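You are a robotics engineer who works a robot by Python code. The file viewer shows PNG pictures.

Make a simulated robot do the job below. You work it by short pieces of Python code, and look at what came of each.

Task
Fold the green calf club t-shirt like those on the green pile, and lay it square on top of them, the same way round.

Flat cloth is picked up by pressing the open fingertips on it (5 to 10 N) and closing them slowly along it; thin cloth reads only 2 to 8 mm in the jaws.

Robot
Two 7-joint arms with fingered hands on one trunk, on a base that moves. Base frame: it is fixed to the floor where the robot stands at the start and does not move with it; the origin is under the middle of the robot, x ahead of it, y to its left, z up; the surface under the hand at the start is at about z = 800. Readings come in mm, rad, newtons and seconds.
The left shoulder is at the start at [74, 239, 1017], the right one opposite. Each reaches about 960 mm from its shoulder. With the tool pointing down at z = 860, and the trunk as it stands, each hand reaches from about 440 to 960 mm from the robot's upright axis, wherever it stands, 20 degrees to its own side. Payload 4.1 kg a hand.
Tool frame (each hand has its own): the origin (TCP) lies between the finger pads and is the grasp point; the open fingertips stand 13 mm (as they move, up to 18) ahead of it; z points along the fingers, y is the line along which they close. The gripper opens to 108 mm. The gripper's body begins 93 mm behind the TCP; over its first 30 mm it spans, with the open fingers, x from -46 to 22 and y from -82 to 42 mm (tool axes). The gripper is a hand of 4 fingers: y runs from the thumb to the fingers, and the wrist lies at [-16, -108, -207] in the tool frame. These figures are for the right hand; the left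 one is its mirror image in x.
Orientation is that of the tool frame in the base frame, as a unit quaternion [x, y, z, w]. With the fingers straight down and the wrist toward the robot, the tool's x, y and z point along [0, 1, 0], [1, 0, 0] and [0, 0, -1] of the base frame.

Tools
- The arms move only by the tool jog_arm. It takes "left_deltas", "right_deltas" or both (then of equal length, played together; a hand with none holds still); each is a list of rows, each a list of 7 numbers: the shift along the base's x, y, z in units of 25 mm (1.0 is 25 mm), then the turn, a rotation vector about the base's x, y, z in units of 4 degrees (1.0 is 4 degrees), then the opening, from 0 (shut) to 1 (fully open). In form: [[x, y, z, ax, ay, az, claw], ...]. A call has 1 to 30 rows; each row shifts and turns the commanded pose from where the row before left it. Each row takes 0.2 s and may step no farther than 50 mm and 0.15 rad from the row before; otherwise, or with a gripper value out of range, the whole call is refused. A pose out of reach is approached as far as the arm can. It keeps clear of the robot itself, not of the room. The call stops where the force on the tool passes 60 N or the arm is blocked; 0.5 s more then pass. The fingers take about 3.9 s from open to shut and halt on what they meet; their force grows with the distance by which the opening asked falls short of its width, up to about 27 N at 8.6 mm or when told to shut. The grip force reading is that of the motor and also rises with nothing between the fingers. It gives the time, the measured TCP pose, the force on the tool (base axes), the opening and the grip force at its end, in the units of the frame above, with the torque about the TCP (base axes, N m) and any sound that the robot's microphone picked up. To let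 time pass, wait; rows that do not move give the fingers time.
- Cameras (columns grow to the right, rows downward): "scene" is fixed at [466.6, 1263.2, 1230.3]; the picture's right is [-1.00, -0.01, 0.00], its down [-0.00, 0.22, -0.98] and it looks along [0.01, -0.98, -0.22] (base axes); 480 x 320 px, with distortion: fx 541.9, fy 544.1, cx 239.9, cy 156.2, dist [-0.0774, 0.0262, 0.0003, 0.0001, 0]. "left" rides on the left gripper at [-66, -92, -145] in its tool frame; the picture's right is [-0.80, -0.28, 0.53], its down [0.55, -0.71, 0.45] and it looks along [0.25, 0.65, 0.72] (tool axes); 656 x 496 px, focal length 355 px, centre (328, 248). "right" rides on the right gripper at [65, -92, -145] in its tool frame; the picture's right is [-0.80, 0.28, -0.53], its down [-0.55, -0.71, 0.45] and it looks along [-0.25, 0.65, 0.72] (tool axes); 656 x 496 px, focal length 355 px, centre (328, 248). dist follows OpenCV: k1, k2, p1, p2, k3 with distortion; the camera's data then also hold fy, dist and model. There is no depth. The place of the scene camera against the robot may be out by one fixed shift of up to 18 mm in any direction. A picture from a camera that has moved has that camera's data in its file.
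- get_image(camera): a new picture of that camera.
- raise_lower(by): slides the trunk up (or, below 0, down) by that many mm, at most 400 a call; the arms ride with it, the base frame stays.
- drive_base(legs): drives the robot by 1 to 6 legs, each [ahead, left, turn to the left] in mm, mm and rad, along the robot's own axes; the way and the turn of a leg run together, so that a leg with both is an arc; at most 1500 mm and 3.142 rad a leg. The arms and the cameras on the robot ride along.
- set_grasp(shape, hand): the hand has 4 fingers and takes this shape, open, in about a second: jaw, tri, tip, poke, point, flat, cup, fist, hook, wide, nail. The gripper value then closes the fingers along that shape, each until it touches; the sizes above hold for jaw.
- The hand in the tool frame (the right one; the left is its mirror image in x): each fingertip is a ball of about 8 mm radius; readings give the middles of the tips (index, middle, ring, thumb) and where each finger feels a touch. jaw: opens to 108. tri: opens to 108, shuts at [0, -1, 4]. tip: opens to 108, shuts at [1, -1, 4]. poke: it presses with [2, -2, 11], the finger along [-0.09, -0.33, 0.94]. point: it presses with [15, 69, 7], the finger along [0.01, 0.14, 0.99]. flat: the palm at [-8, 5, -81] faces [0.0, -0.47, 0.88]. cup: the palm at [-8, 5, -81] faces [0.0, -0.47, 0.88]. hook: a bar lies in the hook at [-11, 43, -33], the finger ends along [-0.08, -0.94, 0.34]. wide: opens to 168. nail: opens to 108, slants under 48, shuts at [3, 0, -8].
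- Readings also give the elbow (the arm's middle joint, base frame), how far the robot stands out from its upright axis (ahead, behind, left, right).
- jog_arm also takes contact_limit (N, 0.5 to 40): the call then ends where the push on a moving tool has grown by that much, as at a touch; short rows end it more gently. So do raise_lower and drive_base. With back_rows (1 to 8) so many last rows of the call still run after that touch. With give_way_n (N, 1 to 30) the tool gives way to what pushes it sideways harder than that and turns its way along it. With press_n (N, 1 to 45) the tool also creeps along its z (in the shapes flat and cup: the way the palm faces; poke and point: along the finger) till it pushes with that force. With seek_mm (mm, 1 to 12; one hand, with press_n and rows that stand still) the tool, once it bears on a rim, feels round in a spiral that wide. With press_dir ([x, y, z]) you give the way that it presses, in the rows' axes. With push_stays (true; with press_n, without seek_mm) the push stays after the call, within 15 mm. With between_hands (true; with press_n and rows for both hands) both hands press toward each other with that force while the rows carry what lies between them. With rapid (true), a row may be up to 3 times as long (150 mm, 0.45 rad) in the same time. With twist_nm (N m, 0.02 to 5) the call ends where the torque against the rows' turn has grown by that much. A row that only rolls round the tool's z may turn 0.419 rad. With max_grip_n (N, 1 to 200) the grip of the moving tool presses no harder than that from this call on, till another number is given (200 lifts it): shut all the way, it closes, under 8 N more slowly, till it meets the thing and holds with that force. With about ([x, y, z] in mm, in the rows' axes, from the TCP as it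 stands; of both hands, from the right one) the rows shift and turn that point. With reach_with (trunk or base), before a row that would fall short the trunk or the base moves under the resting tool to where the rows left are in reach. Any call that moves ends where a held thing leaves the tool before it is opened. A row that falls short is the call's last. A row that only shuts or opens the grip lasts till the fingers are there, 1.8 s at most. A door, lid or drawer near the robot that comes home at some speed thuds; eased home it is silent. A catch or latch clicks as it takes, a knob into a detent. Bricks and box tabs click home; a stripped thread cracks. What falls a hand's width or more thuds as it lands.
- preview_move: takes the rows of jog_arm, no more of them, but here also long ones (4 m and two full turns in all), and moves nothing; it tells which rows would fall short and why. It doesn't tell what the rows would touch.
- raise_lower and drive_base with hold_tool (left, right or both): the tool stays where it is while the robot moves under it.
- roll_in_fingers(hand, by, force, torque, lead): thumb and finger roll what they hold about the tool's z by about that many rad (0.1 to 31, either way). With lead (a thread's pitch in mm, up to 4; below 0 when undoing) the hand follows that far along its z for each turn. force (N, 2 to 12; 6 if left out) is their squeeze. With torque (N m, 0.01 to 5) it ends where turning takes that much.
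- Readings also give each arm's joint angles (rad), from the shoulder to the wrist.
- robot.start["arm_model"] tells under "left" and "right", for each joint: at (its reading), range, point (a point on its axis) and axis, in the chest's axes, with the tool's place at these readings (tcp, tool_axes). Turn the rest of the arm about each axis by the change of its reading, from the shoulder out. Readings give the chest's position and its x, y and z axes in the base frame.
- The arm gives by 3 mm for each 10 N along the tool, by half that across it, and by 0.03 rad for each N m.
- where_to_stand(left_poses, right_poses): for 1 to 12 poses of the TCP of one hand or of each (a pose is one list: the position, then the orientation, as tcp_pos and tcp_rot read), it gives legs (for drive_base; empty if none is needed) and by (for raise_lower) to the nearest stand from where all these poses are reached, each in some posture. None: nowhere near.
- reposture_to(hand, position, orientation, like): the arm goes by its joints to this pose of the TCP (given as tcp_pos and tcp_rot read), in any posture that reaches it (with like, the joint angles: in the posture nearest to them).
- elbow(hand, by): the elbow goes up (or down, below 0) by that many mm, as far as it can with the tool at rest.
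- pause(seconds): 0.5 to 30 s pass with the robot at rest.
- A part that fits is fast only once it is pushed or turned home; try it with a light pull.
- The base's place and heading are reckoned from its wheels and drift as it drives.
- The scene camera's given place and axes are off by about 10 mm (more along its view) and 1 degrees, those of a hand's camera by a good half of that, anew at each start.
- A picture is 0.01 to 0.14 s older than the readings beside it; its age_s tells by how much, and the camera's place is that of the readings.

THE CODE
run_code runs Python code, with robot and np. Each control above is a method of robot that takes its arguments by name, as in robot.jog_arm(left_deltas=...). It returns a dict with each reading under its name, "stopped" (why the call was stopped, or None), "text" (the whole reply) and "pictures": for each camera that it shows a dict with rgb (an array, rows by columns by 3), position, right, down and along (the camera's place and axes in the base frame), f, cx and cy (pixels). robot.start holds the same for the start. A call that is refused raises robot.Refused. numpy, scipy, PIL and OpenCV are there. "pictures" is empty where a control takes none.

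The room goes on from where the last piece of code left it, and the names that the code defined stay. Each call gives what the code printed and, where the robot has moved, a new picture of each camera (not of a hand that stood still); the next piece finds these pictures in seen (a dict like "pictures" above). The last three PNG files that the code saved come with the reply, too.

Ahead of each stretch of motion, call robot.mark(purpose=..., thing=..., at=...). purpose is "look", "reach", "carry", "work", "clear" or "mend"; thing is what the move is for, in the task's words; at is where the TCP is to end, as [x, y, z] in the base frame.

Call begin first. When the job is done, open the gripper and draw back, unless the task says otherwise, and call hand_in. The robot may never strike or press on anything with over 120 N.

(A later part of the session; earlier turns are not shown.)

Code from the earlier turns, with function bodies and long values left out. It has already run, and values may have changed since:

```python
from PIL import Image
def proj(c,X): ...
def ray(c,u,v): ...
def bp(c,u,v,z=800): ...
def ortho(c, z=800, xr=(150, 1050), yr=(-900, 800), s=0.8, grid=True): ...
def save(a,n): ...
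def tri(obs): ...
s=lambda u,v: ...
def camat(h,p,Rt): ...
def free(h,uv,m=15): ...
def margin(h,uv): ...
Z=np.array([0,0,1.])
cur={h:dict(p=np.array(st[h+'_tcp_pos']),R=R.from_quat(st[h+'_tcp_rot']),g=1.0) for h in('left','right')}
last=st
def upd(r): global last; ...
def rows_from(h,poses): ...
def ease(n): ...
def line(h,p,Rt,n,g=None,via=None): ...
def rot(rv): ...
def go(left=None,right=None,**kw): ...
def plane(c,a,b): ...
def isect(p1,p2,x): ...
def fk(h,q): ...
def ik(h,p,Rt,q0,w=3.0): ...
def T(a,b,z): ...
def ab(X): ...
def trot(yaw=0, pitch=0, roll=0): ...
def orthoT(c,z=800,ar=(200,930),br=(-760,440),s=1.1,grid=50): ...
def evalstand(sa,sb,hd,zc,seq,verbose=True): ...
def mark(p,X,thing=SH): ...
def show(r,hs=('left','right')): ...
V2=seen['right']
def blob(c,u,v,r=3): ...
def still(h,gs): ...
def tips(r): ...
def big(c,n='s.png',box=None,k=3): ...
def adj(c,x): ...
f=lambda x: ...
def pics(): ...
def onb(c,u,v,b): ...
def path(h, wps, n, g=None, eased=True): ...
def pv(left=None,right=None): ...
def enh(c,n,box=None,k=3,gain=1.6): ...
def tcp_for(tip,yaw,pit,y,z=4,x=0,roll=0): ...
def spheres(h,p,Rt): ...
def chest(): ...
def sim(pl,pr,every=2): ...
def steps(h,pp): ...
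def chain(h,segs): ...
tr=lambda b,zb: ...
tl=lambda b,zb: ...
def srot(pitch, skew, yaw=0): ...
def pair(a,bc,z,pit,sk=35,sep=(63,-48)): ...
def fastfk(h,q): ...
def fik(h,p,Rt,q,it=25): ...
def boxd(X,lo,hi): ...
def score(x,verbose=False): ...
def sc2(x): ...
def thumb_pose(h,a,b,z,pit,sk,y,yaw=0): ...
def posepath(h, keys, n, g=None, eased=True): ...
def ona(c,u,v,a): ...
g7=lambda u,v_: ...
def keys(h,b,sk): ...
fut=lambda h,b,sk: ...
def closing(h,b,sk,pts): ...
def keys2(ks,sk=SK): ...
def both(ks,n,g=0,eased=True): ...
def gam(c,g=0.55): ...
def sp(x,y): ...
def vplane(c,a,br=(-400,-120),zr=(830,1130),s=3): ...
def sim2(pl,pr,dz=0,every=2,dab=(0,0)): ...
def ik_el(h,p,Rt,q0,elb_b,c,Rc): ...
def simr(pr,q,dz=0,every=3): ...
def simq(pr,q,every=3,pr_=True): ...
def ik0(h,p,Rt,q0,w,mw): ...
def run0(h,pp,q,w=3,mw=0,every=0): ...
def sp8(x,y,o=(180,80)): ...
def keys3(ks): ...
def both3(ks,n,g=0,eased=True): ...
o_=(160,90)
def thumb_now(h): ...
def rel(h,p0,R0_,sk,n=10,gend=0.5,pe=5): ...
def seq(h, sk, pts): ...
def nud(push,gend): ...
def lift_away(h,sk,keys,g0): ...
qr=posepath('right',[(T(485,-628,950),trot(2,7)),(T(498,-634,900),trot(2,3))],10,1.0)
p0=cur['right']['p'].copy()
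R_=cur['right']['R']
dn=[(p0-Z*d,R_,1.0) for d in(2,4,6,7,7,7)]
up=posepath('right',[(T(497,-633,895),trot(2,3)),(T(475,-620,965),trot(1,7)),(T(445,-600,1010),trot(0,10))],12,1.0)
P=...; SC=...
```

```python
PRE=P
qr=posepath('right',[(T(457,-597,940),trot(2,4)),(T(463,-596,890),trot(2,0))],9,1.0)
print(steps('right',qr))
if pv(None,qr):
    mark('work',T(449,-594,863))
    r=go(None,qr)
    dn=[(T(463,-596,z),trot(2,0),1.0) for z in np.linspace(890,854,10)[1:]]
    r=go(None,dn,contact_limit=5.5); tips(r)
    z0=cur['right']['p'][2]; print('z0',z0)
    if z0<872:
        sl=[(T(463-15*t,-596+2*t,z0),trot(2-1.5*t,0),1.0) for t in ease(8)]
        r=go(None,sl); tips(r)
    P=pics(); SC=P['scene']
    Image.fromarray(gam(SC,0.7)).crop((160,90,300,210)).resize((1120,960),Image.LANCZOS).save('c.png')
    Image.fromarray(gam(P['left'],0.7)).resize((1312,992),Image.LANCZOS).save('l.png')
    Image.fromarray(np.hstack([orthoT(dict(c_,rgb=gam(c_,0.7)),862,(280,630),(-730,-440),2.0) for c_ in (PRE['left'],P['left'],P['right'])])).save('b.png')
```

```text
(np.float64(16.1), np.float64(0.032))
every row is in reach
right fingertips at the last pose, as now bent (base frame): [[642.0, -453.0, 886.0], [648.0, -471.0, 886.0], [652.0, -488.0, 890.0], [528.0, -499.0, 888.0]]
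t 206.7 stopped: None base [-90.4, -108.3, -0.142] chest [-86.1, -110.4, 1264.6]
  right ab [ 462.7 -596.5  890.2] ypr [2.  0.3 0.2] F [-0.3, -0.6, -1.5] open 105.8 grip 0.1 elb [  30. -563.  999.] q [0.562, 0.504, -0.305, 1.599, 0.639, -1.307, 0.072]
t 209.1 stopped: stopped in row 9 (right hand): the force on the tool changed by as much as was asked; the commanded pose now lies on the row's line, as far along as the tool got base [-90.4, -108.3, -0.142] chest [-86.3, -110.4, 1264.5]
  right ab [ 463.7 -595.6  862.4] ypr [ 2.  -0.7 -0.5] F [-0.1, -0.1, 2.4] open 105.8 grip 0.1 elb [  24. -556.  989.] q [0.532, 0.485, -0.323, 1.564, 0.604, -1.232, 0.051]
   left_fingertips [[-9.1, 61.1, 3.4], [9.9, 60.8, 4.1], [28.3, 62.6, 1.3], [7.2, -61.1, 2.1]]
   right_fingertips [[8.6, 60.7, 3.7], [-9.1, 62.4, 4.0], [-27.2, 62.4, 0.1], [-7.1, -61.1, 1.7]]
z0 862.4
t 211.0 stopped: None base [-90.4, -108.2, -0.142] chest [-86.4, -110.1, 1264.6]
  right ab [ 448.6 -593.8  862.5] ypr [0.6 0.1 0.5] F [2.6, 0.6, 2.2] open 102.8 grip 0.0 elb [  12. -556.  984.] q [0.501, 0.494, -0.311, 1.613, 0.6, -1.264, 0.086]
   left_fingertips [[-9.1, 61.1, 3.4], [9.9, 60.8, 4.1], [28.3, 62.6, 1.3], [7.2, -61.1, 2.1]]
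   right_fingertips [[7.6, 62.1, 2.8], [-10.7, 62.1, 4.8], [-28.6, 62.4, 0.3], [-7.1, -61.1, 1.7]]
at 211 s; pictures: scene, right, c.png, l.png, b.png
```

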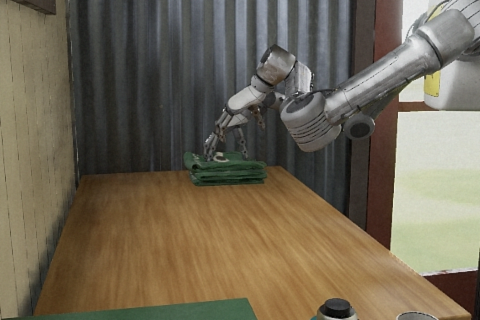

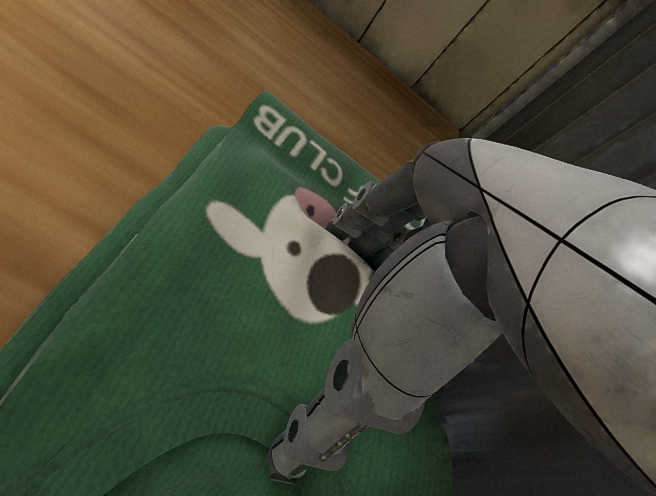

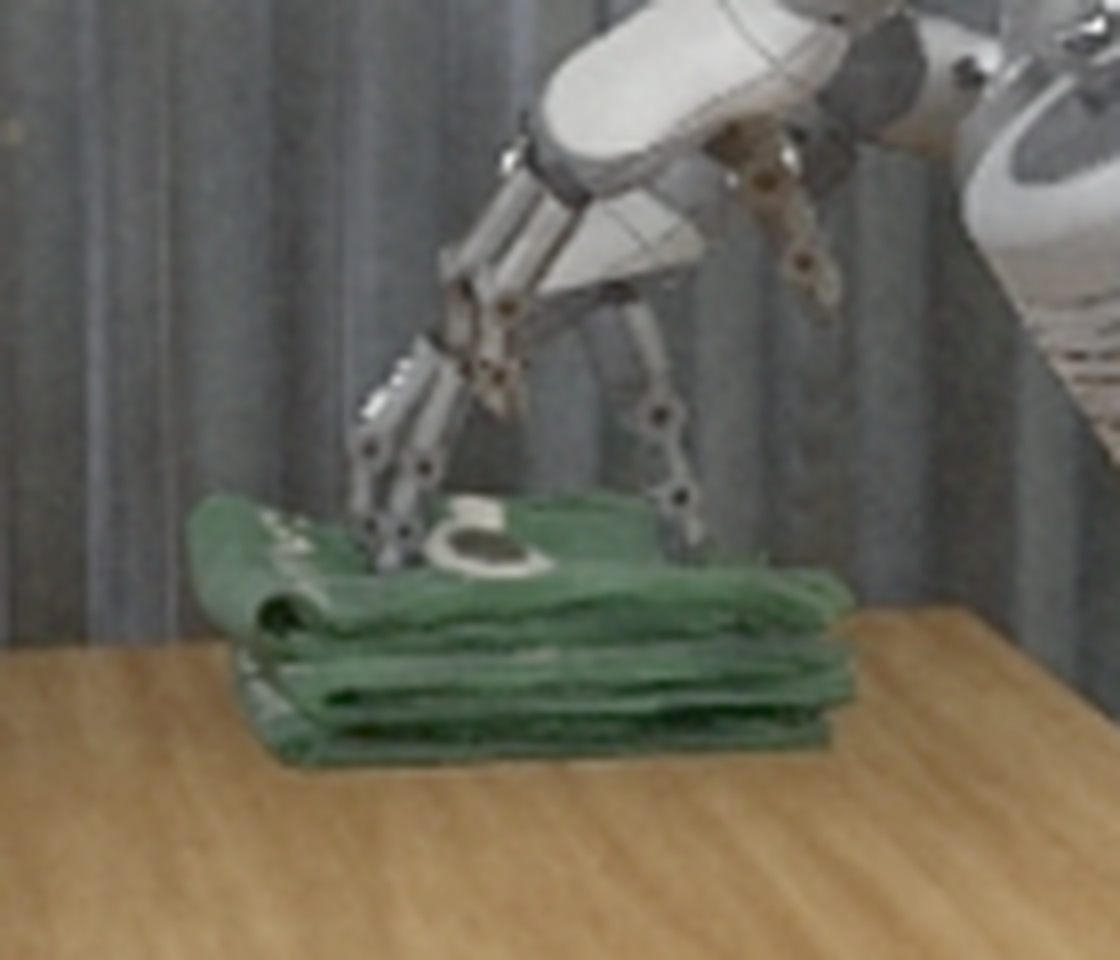

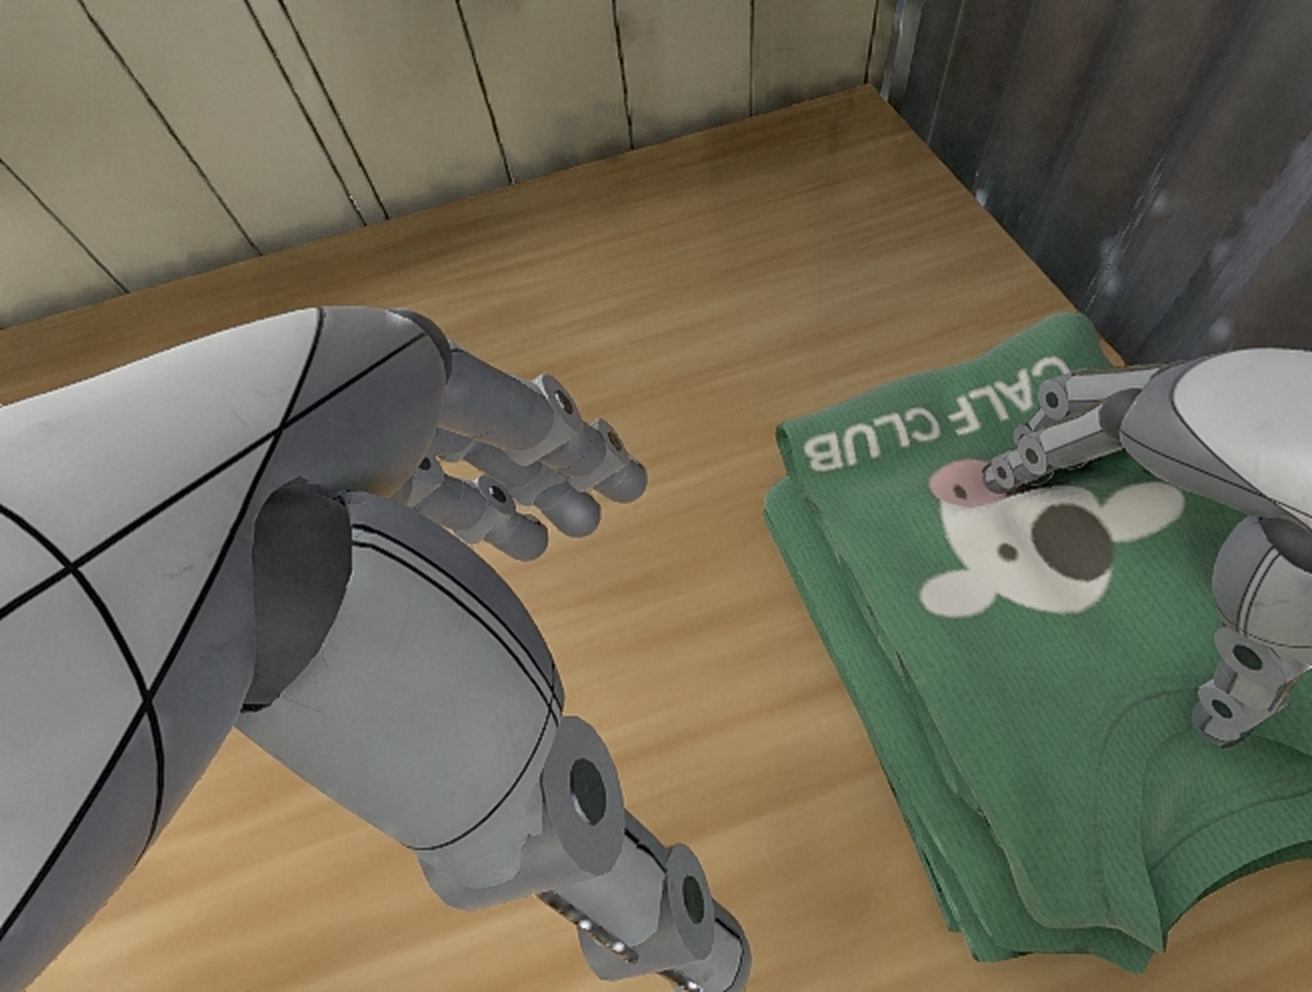

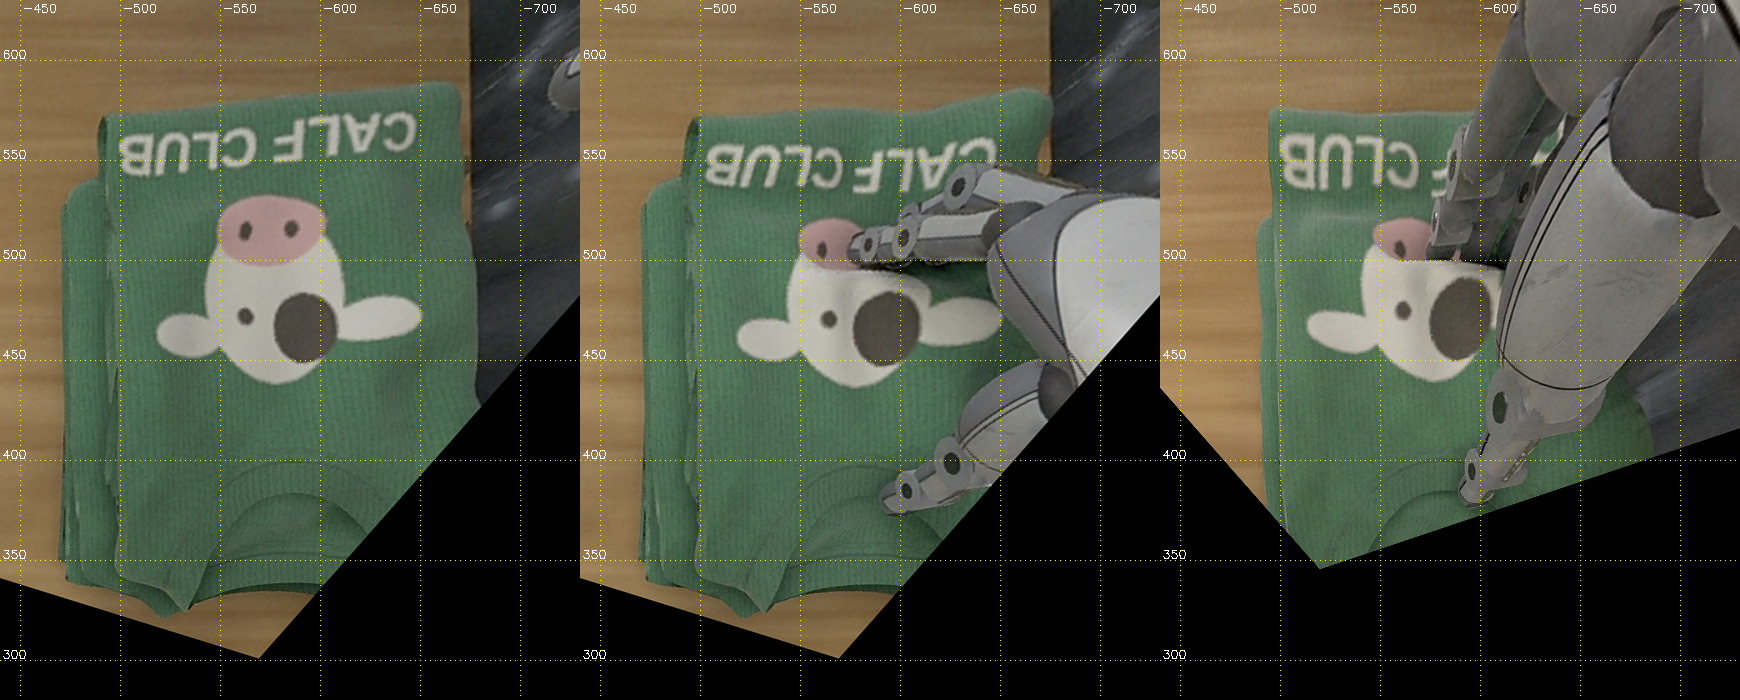

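```python
z0=cur['right']['p'][2]
bk=[(T(448.5+14*t,-594-1.5*t,z0),trot(0.5+1.5*t,0),1.0) for t in ease(7)]
sv=dict(cur['right']); cur['right']['p'],cur['right']['R'],_=bk[-1]
up=posepath('right',[(T(463,-595,895),trot(2,1)),(T(450,-592,960),trot(1,6)),(T(425,-585,1010),trot(0,9))],12,1.0); cur['right'].update(sv)
if pv(None,bk+up):
    mark('mend',bk[-1][0]); r=go(None,bk)
    mark('clear',up[-1][0]); r=go(None,up)
    P=pics(); SC=P['scene']
    Image.fromarray(gam(SC,0.7)).crop((160,90,300,210)).resize((1120,960),Image.LANCZOS).save('c.png')
    Image.fromarray(gam(P['left'],0.7)).resize((1312,992),Image.LANCZOS).save('l.png')
    Image.fromarray(np.hstack([orthoT(dict(c_,rgb=gam(c_,0.7)),862,(280,630),(-730,-440),2.0) for c_ in (PRE['left'],P['left'],P['right'])])).save('b.png')
```

```text
every row is in reach
right fingertips at the last pose, as now bent (base frame): [[603.0, -453.0, 995.0], [606.0, -472.0, 995.0], [610.0, -488.0, 999.0], [487.0, -495.0, 1016.0]]
t 212.9 stopped: None base [-90.4, -108.3, -0.144] chest [-86.7, -110.2, 1264.6]
  right ab [ 461.1 -595.9  862. ] ypr [ 1.7 -0.  -0.4] F [-1.0, 0.5, 2.2] open 104.3 grip 0.0 elb [  23. -557.  989.] q [0.532, 0.489, -0.325, 1.566, 0.606, -1.241, 0.058]
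t 215.7 stopped: None base [-90.4, -108.3, -0.142] chest [-86.1, -110.4, 1264.6]
  right ab [ 425.  -584.7 1009.4] ypr [-0.1  9.3  0.4] F [0.6, 0.1, -1.6] open 103.5 grip 0.0 elb [  60. -593. 1048.] q [0.702, 0.583, -0.26, 1.785, 0.761, -1.73, 0.244]
at 216 s; pictures: scene, right, c.png, l.png, b.png
```

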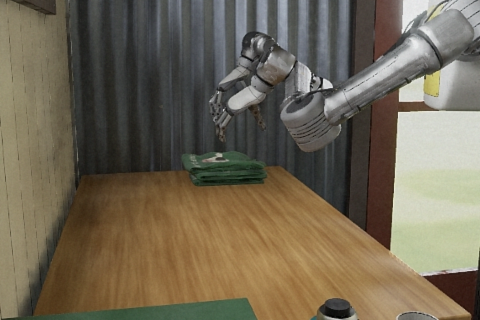

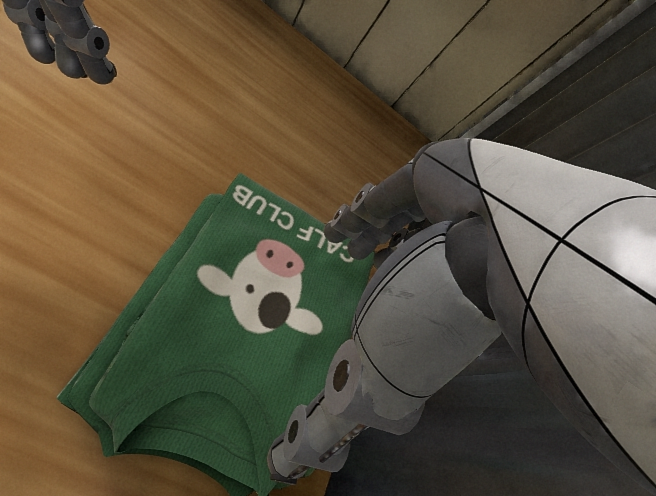

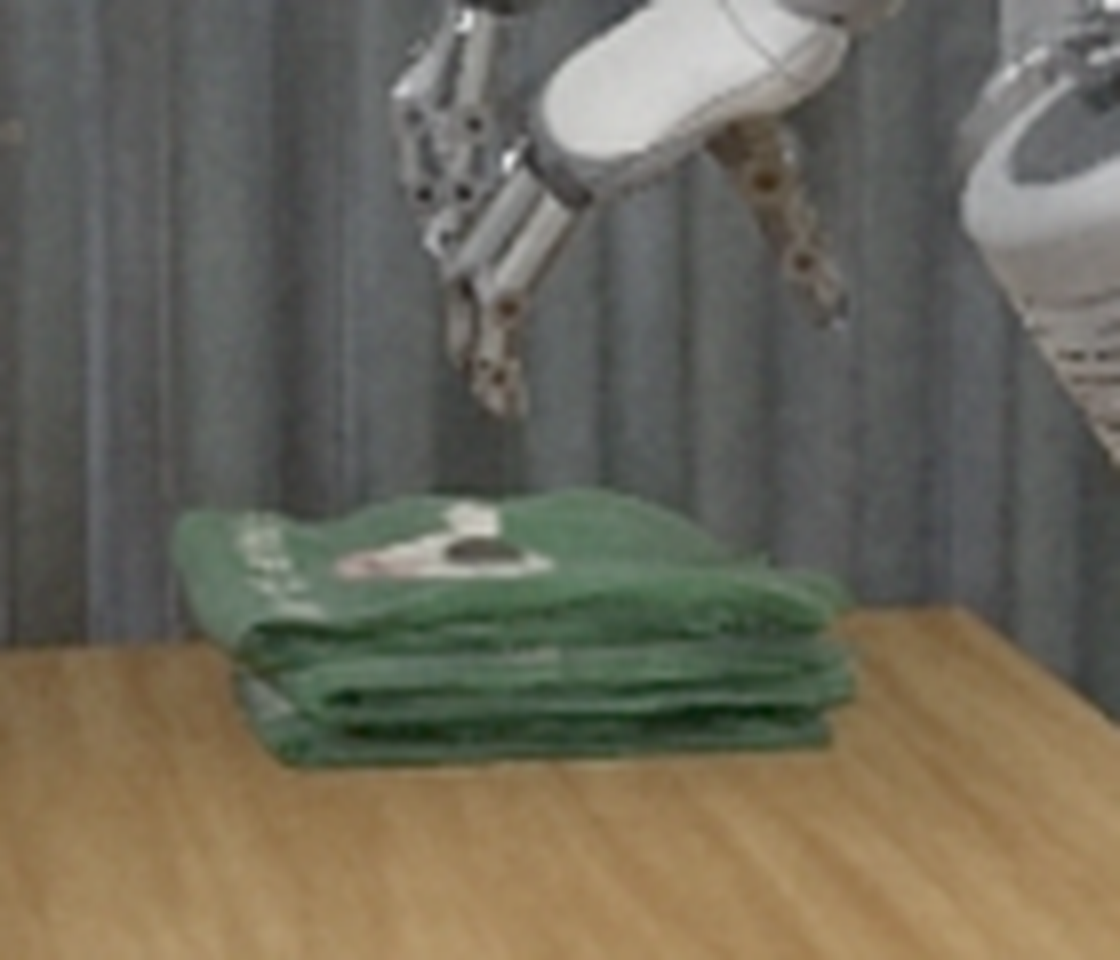

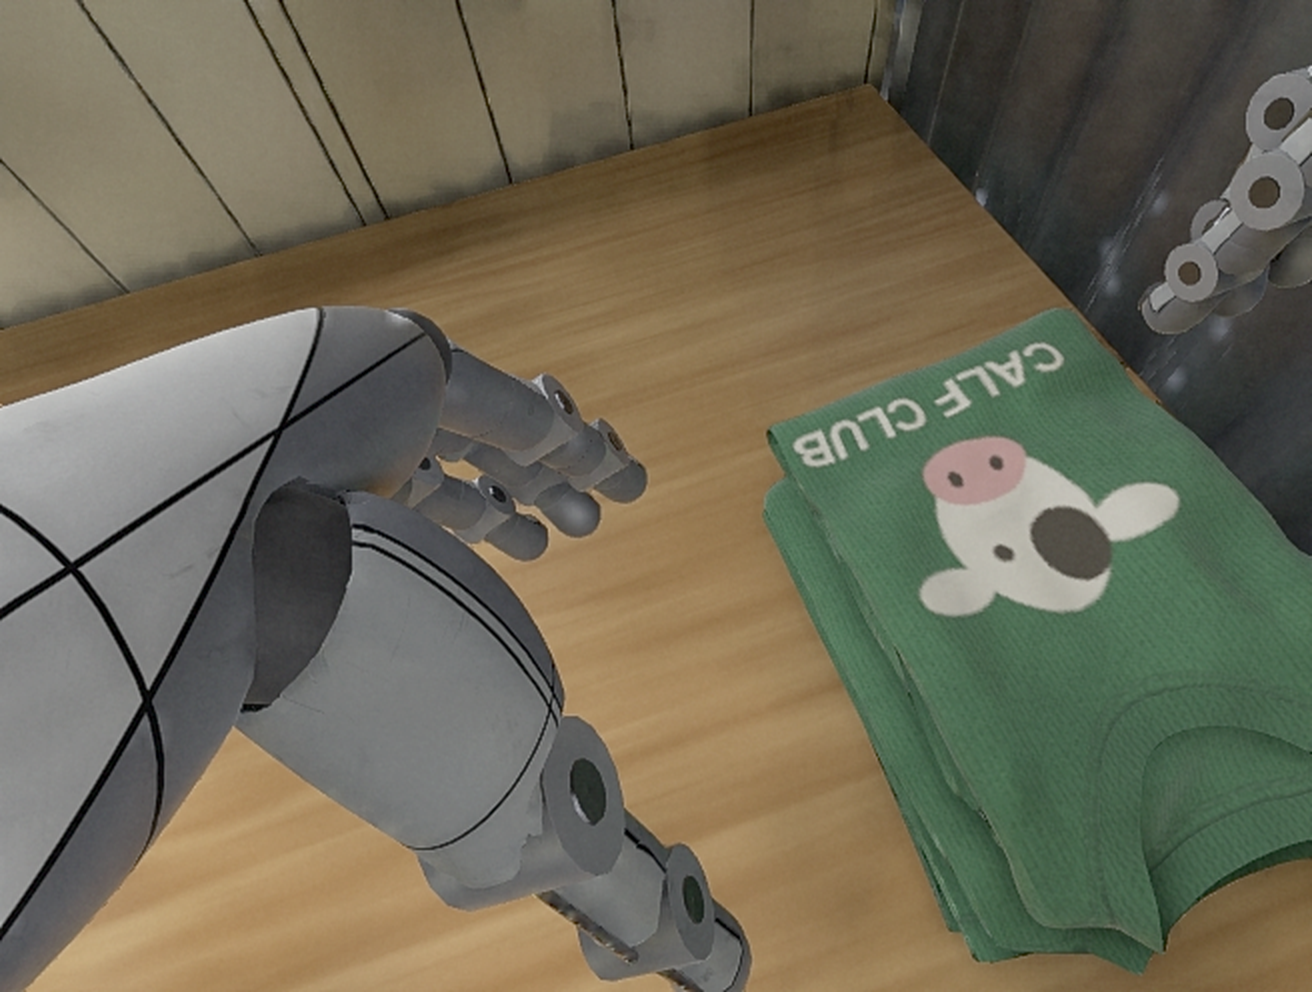

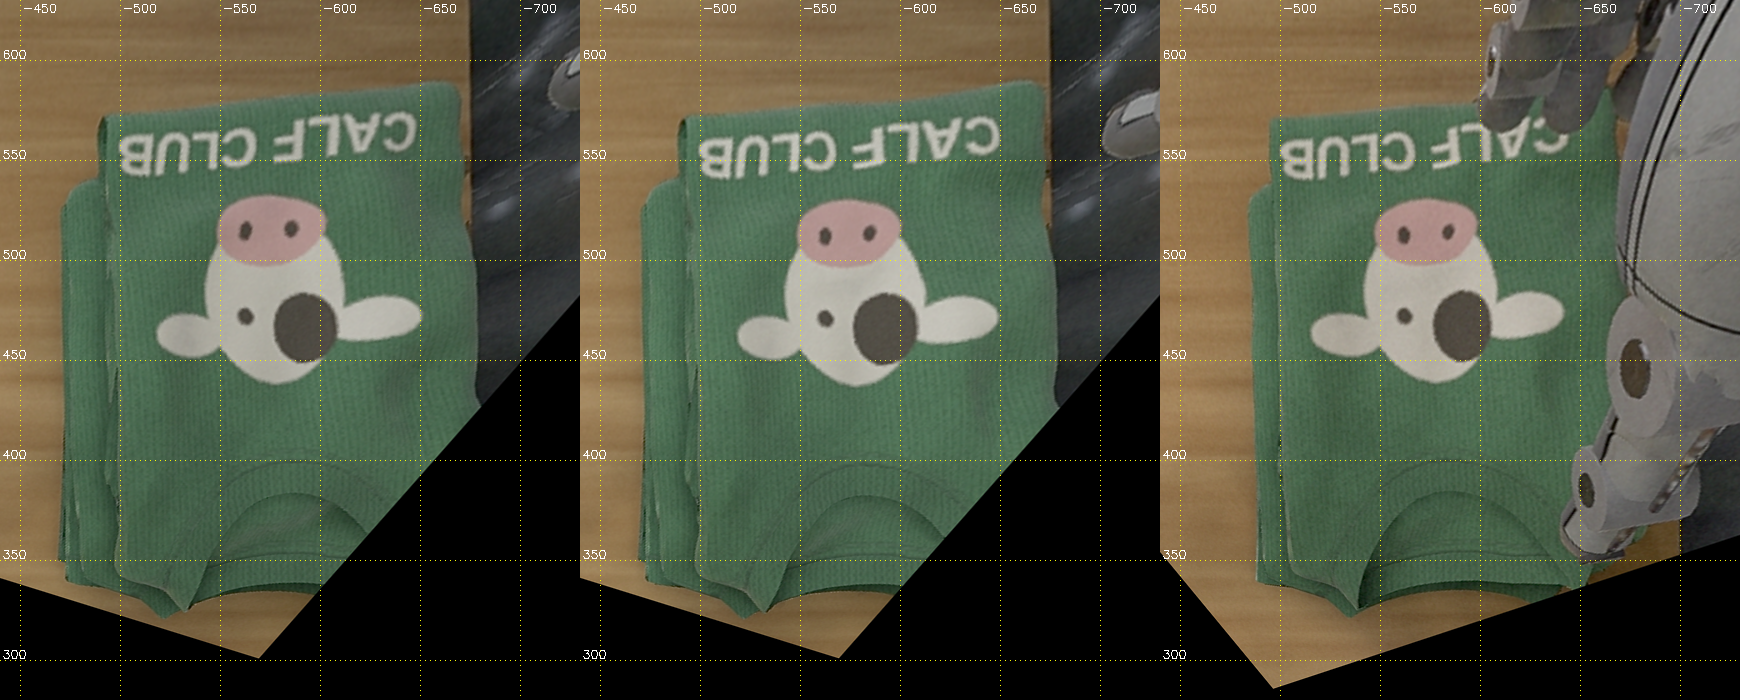

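```python
qr=posepath('right',[(T(335,-470,1035),trot(0,-8))],12,1.0)
ql=posepath('left',[(T(390,-200,1010),srot(-5,15,0))],12,1.0)
print(steps('left',ql),steps('right',qr)); run0('right',qr,np.array(last['right_joint angles']),3,0,5); run0('left',ql,np.array(last['left_joint angles']),3,0,5)
if pv(ql,qr):
    mark('clear',qr[-1][0]); r=go(ql,qr); print(r.get('sound'))
    P=pics(); SC=P['scene']
    Image.fromarray(np.hstack([robot.start['pictures']['scene']['rgb'],SC['rgb']])).resize((1920,640),Image.LANCZOS).save('c.png')
    Image.fromarray(gam(P['left'],0.7)).resize((1312,992),Image.LANCZOS).save('l.png')
    Image.fromarray(np.hstack([orthoT(dict(c_,rgb=gam(c_,0.7)),z_,(280,630),(-730,-440),2.0) for c_,z_ in ((P['left'],860),(P['right'],860),(V2,835))])).save('b.png')
```

```text
(np.float64(21.5), np.float64(0.033)) (np.float64(15.3), np.float64(0.031))
0 [ 420. -579. 1011.] e0 [ 0.69  0.58 -0.26  1.81  0.75 -1.73  0.26] [  58. -594. 1042.]
5 [ 380. -527. 1022.] e0 [ 0.55  0.55 -0.25  2.11  0.66 -1.74  0.36] [  20. -581. 1005.]
10 [ 340. -476. 1034.] e0 [ 0.44  0.51 -0.28  2.37  0.53 -1.74  0.44] [ -12. -560.  973.]
11 [ 335. -470. 1035.] e0 [ 0.42  0.51 -0.29  2.39  0.51 -1.74  0.45] [ -16. -558.  970.]
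0 [ 437. -390.  987.] e0 [ 0.94  0.34 -1.02  1.88  0.45 -1.63  1.94] [ 371.   32. 1067.]
5 [ 415. -300.  998.] e0 [ 0.87  0.49 -1.07  2.17  0.37 -1.81  1.94] [ 376.   95. 1063.]
10 [ 393. -210. 1009.] e0 [ 0.81  0.64 -1.13  2.43  0.26 -1.96  1.93] [ 374.  157. 1067.]
11 [ 390. -200. 1010.] e0 [ 0.8   0.65 -1.14  2.46  0.25 -1.98  1.93] [ 373.  165. 1068.]
every row is in reach
left fingertips at the last pose, as now bent (base frame): [[486.0, -103.0, 1015.0], [483.0, -85.0, 1009.0], [480.0, -67.0, 1007.0], [365.0, -115.0, 1001.0]]
right fingertips at the last pose, as now bent (base frame): [[490.0, -360.0, 1039.0], [495.0, -379.0, 1040.0], [499.0, -396.0, 1044.0], [375.0, -403.0, 1024.0]]
t 219.2 stopped: None base [-90.4, -108.2, -0.142] chest [-87.2, -109.3, 1264.5]
  left ab [ 390.2 -199.8 1010.2] ypr [  0.1  -4.9 -14.9] F [0.9, -0.3, 0.2] open 103.5 grip 0.1 elb [ 372.  163. 1066.] q [0.806, 0.644, -1.134, 2.464, 0.248, -1.995, 1.93]
  right ab [ 335.6 -470.  1034.7] ypr [ 0.1 -8.   0.1] F [0.2, 0.2, -0.9] open 103.5 grip 0.0 elb [ -18. -555.  970.] q [0.421, 0.504, -0.283, 2.398, 0.517, -1.742, 0.447]
None
at 219 s; pictures: scene, right, left, c.png, l.png, b.png
```

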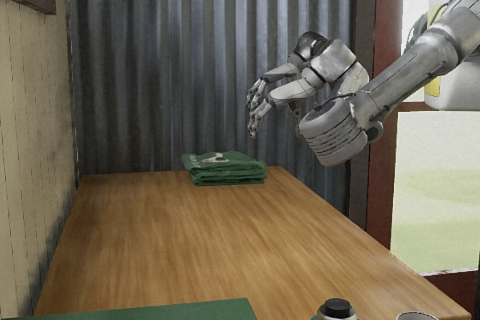

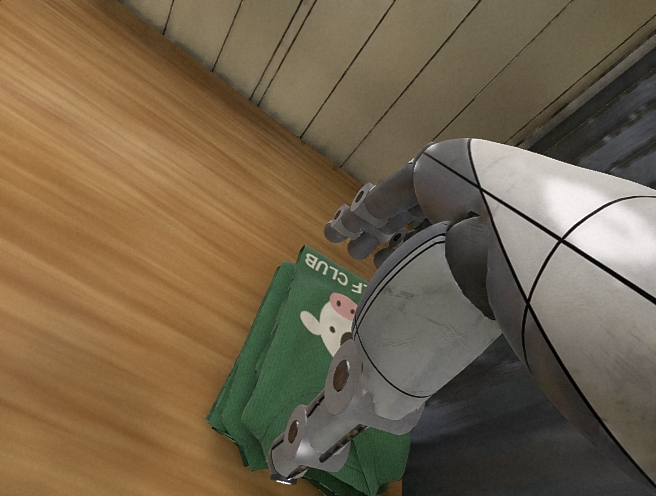

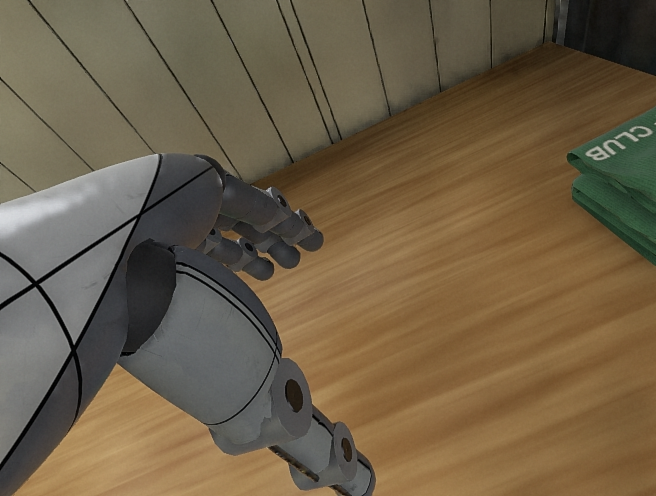

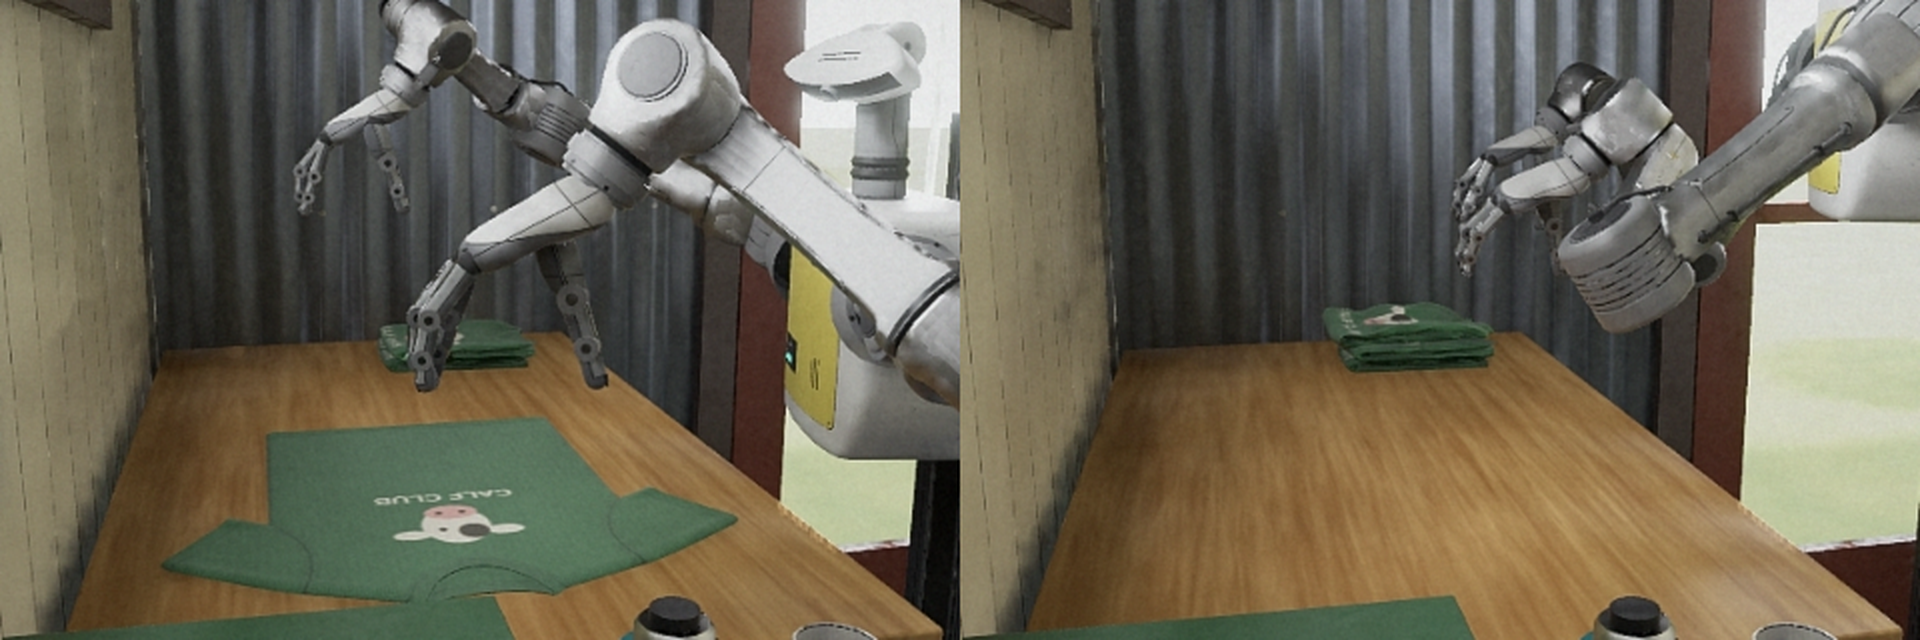

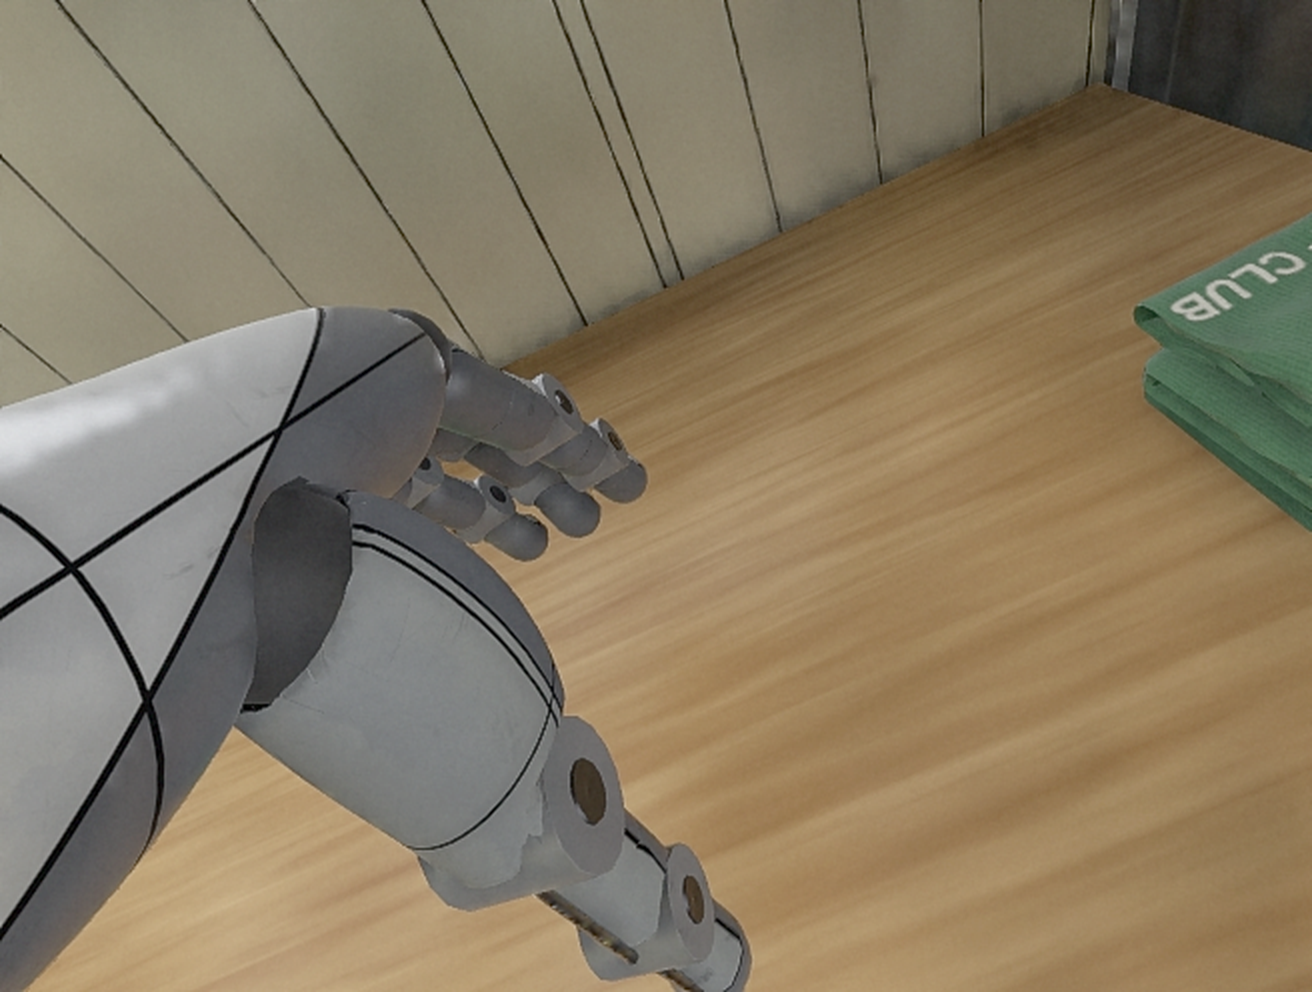

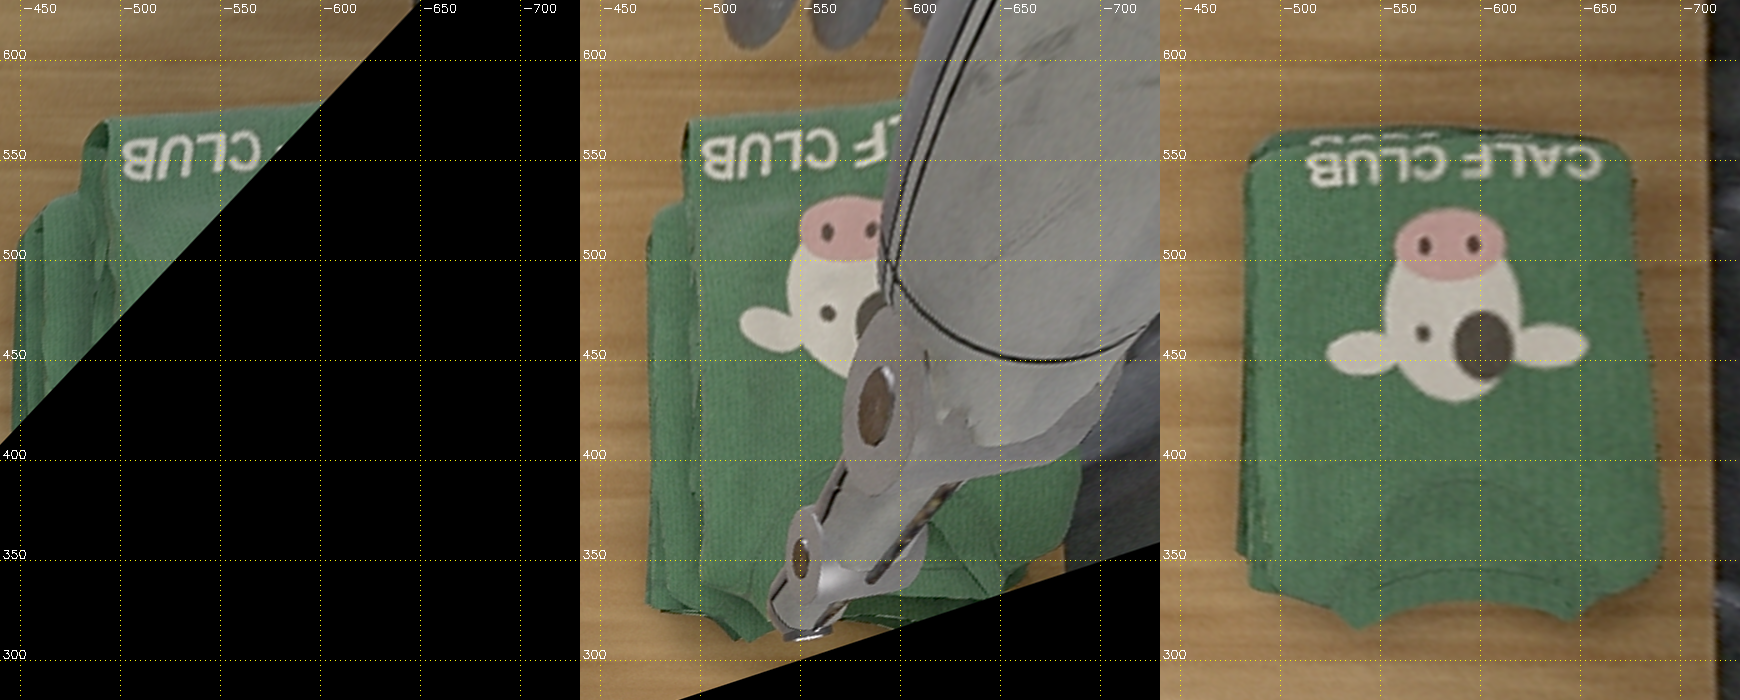

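Request:
hand_in()

```text
Handed in.
```

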